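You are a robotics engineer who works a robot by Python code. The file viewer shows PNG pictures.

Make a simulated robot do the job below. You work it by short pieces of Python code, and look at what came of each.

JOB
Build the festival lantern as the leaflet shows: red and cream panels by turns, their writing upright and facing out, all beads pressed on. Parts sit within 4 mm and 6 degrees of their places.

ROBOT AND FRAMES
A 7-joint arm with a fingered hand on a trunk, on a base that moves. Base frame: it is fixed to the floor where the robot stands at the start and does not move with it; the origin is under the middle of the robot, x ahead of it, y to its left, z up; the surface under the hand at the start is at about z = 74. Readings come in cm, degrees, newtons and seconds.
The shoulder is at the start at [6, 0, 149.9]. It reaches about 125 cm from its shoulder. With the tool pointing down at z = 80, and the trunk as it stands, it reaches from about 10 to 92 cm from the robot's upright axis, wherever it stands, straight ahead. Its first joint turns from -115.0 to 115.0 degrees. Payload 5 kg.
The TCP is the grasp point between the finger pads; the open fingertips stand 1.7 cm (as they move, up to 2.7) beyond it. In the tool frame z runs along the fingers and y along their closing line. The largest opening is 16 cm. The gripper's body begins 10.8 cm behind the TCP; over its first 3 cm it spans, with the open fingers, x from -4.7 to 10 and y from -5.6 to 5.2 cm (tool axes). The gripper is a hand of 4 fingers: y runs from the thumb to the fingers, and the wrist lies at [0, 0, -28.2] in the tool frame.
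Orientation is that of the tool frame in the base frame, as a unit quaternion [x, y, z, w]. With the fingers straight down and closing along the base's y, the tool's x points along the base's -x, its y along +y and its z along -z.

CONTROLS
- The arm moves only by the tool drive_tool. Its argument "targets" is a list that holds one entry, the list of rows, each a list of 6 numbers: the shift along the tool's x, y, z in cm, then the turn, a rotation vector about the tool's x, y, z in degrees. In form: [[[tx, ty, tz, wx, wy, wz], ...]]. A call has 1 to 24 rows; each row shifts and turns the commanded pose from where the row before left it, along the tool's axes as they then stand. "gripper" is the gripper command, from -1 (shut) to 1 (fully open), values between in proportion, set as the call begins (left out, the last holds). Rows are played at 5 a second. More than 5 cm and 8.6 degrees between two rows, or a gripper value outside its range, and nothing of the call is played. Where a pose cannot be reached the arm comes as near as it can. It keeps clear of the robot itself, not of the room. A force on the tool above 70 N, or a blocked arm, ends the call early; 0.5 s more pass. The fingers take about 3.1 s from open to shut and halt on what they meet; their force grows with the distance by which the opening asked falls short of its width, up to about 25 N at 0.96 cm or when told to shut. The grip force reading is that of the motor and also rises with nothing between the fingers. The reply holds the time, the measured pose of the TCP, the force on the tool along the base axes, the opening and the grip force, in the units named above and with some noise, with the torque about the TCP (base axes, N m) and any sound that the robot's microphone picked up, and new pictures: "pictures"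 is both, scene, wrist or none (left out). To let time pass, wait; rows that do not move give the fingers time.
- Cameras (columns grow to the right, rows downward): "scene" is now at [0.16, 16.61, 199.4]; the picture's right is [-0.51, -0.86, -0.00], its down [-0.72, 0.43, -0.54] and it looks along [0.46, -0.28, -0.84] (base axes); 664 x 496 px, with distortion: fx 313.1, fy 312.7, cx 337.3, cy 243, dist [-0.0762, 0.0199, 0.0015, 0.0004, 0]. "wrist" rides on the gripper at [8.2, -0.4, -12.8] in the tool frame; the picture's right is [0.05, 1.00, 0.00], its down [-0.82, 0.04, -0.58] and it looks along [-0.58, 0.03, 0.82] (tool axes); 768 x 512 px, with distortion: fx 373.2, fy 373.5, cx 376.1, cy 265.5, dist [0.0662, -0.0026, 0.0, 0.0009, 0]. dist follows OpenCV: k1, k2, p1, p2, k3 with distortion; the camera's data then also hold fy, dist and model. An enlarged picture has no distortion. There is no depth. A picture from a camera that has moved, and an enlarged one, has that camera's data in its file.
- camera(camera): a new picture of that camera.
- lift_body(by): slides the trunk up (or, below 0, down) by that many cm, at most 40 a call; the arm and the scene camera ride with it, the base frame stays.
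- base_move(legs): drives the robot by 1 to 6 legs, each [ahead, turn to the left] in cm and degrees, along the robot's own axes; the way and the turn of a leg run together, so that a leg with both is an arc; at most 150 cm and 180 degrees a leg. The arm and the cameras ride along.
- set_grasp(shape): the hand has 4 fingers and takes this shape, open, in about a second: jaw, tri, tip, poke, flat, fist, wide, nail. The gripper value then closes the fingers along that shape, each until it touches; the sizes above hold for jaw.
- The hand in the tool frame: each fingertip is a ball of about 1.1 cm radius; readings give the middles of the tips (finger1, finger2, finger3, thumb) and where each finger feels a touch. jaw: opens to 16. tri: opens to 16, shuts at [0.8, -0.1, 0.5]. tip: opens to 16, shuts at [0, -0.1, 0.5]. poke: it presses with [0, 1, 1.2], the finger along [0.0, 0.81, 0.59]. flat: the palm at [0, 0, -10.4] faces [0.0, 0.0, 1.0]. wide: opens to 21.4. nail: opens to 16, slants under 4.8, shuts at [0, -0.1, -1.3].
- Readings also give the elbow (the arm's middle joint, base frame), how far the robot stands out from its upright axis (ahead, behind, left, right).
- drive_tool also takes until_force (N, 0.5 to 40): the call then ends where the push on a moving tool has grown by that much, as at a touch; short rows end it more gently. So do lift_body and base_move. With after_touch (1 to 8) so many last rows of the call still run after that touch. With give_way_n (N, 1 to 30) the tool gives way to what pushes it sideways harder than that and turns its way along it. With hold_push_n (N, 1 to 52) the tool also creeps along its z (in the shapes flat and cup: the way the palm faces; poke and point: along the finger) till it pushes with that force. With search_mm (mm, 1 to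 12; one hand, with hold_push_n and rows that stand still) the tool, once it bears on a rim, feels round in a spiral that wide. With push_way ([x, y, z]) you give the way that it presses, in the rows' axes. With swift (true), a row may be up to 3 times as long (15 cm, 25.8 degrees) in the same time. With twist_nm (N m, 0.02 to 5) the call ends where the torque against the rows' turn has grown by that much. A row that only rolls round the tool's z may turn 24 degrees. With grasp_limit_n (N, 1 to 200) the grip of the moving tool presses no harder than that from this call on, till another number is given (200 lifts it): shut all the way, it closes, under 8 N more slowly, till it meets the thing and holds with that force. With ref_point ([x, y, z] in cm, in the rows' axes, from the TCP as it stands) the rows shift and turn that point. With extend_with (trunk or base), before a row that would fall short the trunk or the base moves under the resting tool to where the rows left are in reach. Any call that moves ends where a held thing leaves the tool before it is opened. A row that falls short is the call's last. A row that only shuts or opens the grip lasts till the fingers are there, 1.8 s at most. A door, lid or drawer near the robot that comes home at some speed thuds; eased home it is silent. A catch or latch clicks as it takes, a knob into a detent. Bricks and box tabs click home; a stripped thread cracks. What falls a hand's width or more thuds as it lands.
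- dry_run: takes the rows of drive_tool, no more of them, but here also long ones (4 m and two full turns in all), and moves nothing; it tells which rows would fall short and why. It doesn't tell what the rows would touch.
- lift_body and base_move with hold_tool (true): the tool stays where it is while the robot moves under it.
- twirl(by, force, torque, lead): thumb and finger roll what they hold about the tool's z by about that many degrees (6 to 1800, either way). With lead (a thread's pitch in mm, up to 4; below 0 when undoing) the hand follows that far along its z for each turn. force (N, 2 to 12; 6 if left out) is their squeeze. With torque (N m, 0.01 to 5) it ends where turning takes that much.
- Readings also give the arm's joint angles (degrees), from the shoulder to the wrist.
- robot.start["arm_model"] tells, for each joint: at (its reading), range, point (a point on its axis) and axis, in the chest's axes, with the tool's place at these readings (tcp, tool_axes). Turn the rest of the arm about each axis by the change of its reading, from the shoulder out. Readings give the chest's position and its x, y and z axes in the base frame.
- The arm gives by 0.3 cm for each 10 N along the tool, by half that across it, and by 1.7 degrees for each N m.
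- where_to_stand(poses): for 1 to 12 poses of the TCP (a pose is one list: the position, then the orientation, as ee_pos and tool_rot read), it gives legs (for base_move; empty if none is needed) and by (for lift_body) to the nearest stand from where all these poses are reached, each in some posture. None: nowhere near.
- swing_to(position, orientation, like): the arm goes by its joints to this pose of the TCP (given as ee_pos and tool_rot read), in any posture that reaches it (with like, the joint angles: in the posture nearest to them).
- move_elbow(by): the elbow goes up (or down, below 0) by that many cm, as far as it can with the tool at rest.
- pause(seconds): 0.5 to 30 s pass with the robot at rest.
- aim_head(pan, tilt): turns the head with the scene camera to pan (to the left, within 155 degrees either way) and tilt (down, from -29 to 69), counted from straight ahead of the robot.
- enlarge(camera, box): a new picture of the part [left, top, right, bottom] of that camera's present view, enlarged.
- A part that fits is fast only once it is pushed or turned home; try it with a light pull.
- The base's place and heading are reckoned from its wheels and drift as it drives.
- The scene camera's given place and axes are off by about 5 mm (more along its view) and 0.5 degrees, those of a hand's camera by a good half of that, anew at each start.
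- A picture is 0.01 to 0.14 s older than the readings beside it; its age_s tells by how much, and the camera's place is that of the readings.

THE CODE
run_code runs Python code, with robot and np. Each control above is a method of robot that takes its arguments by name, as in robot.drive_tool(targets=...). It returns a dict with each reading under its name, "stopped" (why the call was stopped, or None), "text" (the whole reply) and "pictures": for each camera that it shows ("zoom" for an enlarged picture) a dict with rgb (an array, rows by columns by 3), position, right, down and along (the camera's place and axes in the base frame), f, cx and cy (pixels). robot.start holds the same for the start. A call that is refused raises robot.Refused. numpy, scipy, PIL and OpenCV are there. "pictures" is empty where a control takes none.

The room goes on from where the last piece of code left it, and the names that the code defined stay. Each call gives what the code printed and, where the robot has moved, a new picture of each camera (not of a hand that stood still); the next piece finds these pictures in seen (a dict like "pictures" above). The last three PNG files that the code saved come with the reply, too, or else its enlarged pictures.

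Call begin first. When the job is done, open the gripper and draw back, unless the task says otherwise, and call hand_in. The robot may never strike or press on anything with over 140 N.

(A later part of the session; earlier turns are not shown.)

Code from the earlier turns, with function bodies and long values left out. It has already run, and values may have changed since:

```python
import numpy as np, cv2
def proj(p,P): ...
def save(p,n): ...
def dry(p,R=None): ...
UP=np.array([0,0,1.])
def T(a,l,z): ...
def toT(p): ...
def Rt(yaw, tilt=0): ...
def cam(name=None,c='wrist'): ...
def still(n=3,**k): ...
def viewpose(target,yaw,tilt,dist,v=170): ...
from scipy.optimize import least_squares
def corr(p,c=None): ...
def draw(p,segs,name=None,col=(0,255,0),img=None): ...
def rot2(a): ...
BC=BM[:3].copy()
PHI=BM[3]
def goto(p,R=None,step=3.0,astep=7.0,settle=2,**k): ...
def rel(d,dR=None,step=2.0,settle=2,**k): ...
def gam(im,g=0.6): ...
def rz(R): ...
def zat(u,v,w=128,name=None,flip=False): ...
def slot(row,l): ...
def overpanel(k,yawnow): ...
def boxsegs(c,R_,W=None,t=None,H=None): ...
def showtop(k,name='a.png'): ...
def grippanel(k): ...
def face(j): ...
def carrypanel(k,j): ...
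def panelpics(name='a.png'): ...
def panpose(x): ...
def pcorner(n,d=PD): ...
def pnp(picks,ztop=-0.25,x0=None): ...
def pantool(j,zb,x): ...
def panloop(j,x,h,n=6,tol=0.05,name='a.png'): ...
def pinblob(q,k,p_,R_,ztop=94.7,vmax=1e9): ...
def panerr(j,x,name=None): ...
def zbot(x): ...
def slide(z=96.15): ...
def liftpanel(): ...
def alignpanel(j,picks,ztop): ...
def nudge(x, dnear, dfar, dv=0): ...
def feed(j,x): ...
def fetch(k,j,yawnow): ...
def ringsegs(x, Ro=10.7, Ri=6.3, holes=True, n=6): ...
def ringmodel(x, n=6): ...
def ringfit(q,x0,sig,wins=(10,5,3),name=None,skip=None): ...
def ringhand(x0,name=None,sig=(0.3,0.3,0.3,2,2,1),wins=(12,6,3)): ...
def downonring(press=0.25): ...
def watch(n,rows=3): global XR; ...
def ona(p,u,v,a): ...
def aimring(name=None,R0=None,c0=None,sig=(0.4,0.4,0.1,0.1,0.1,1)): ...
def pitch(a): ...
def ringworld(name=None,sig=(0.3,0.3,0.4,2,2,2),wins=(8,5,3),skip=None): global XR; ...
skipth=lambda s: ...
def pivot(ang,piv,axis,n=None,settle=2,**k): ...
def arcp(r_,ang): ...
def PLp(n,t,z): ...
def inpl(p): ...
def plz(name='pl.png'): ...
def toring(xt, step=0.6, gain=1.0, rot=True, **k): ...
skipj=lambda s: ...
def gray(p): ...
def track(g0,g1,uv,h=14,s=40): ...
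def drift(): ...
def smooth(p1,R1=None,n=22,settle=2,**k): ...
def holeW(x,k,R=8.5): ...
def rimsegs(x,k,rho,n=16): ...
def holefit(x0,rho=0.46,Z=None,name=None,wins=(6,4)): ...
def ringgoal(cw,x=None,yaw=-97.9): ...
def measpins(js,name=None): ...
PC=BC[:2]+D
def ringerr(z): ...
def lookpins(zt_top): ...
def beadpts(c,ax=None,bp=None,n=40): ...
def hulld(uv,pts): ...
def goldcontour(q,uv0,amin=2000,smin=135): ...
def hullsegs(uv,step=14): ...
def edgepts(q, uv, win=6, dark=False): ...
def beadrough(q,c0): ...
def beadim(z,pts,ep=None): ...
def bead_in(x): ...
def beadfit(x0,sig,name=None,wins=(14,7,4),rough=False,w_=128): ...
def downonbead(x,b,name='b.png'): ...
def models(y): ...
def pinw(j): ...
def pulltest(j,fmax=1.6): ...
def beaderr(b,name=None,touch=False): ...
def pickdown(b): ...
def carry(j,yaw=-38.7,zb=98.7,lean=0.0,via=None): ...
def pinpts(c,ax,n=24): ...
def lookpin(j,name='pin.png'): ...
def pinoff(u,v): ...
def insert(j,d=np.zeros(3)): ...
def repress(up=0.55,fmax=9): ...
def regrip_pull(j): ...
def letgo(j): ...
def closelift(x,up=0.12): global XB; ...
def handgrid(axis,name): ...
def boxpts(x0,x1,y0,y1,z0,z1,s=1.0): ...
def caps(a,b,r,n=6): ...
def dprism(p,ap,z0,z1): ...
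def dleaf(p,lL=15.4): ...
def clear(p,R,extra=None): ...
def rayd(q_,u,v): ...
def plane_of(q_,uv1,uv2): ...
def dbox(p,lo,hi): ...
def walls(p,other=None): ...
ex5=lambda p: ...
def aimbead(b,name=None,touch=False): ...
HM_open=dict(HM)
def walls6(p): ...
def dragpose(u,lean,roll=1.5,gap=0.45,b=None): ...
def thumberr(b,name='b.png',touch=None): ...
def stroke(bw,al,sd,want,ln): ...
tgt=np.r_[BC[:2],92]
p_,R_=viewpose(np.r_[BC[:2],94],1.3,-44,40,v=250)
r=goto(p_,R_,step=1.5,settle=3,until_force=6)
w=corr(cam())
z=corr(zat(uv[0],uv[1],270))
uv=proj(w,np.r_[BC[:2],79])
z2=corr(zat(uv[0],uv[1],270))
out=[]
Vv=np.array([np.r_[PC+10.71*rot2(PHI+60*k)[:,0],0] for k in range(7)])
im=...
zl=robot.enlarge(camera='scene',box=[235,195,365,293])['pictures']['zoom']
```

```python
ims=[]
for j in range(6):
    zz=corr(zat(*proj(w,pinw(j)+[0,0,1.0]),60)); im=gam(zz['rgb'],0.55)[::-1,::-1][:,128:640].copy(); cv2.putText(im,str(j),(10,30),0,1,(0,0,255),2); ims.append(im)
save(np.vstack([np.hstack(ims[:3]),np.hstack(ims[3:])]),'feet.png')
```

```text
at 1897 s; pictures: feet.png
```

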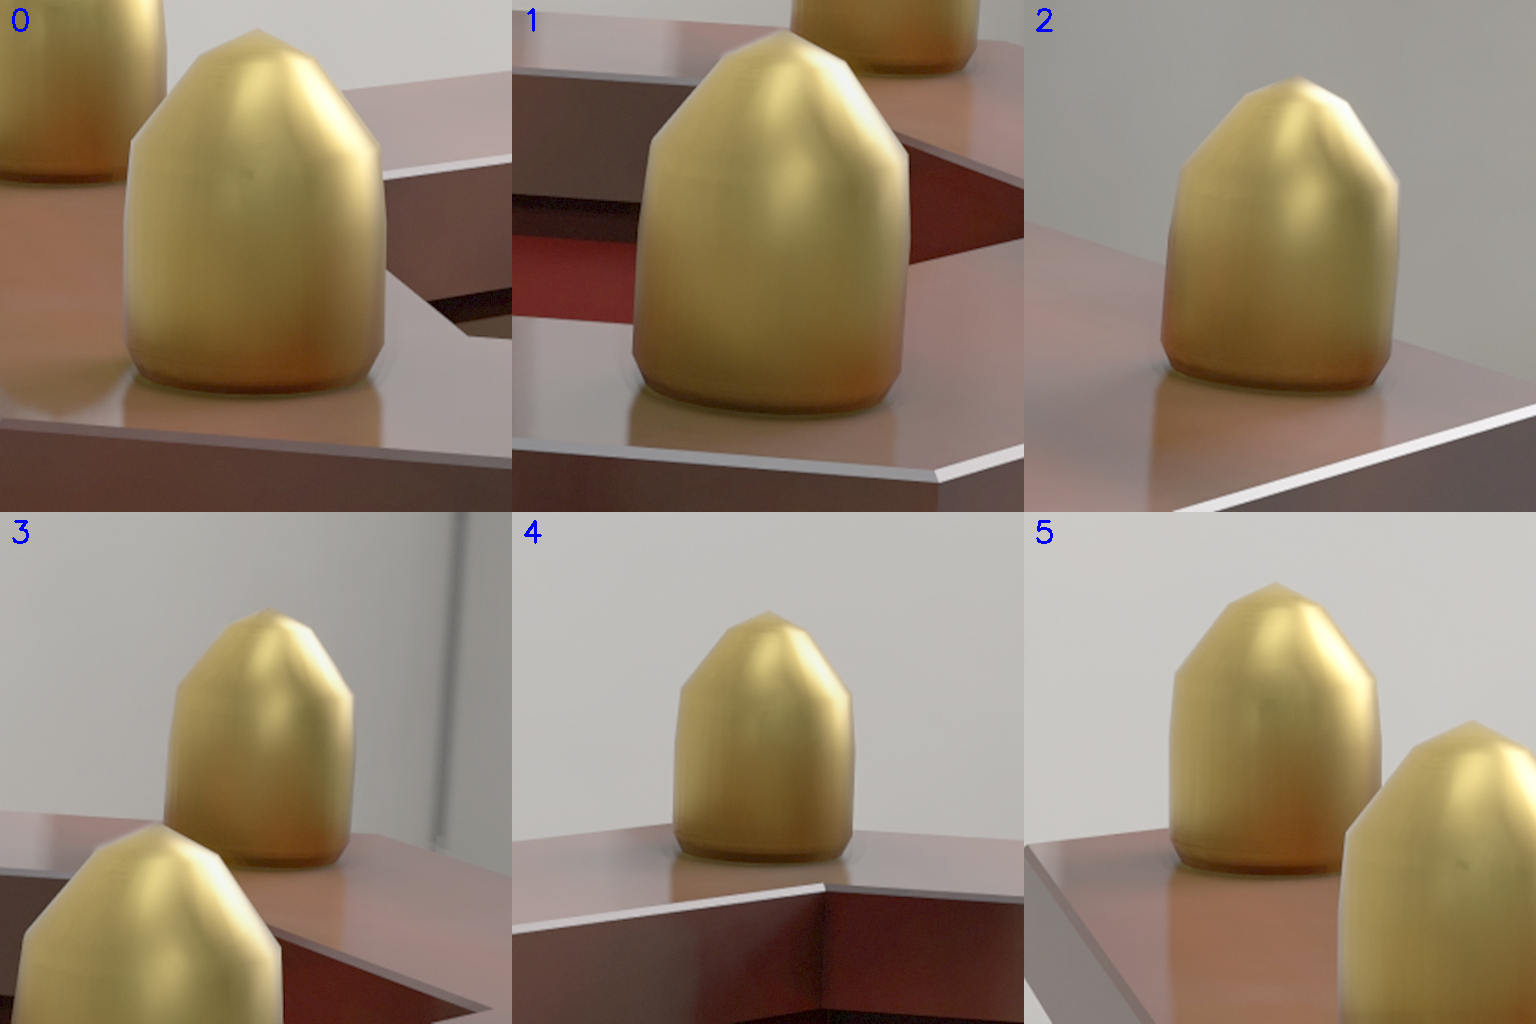

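```python
r = rel([0,0,10])
try:
    print(r['text'][:900])
except Exception as e:
    print(r)
p = robot.camera(camera='scene')
print(p['text'][:300])
```

```text
t: 1899.0
ee_pos: [69.53, 24.13, 109.58]
tool_rot: [0.649, 0.662, -0.264, 0.266]
wrist_force: [-0.3, 0.7, 1.0]
mean force: [-0.13, 0.09, 0.04]
wrist_torque: [0.0, -0.03, -0.02]
finger_gap: 15.95
grip_force: 0.1
shape: tip
fingertips: [[3.09, 12.45, -1.52], [0.0, 9.0, 0.64], [-3.02, 12.41, -1.45], [0.01, -9.32, 0.47]]
joint angles: [-53.3, 50.6, -29.7, 84.2, -16.2, 72.6, 35.7]
elbow: [32.16, 32.02, 154.39]
joints allow a turn about the tool's z of: [190.0, -230.0]
trunk travel left (down, up): [-61.3, 37.7]
robot x, y, heading: [-0.09, -0.08, 0.1]
stands out: [83.6, 31.0, 50.3, 35.0]
chest position: [-0.02, -0.02, 125.92]
chest axes: [[1.0, 0.0, 0.0], [0.0, 1.0, -0.0002], [0.0, 0.0002, 1.0]]
head pan, tilt: [-25.1, 52.0]
taken
at 1899 s; pictures: scene, wrist
```

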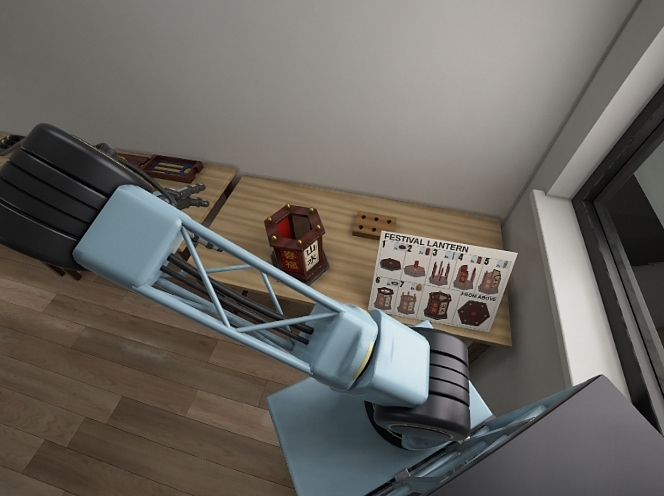

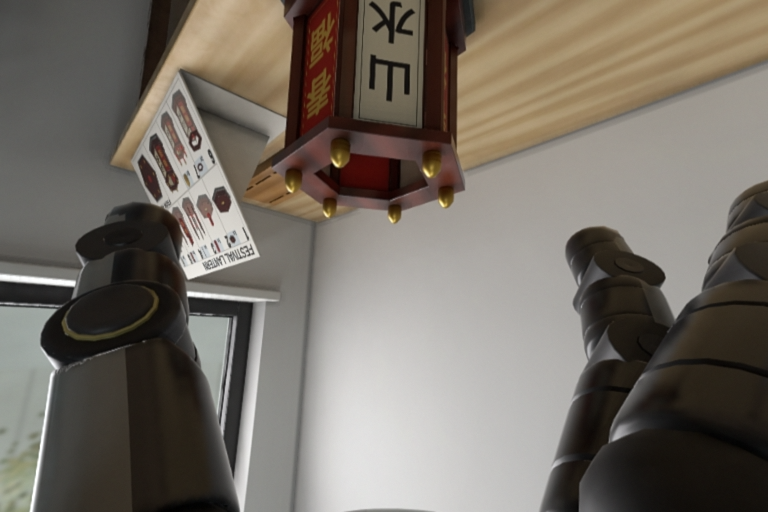

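Request:
hand_in()

```text
Handed in.
```

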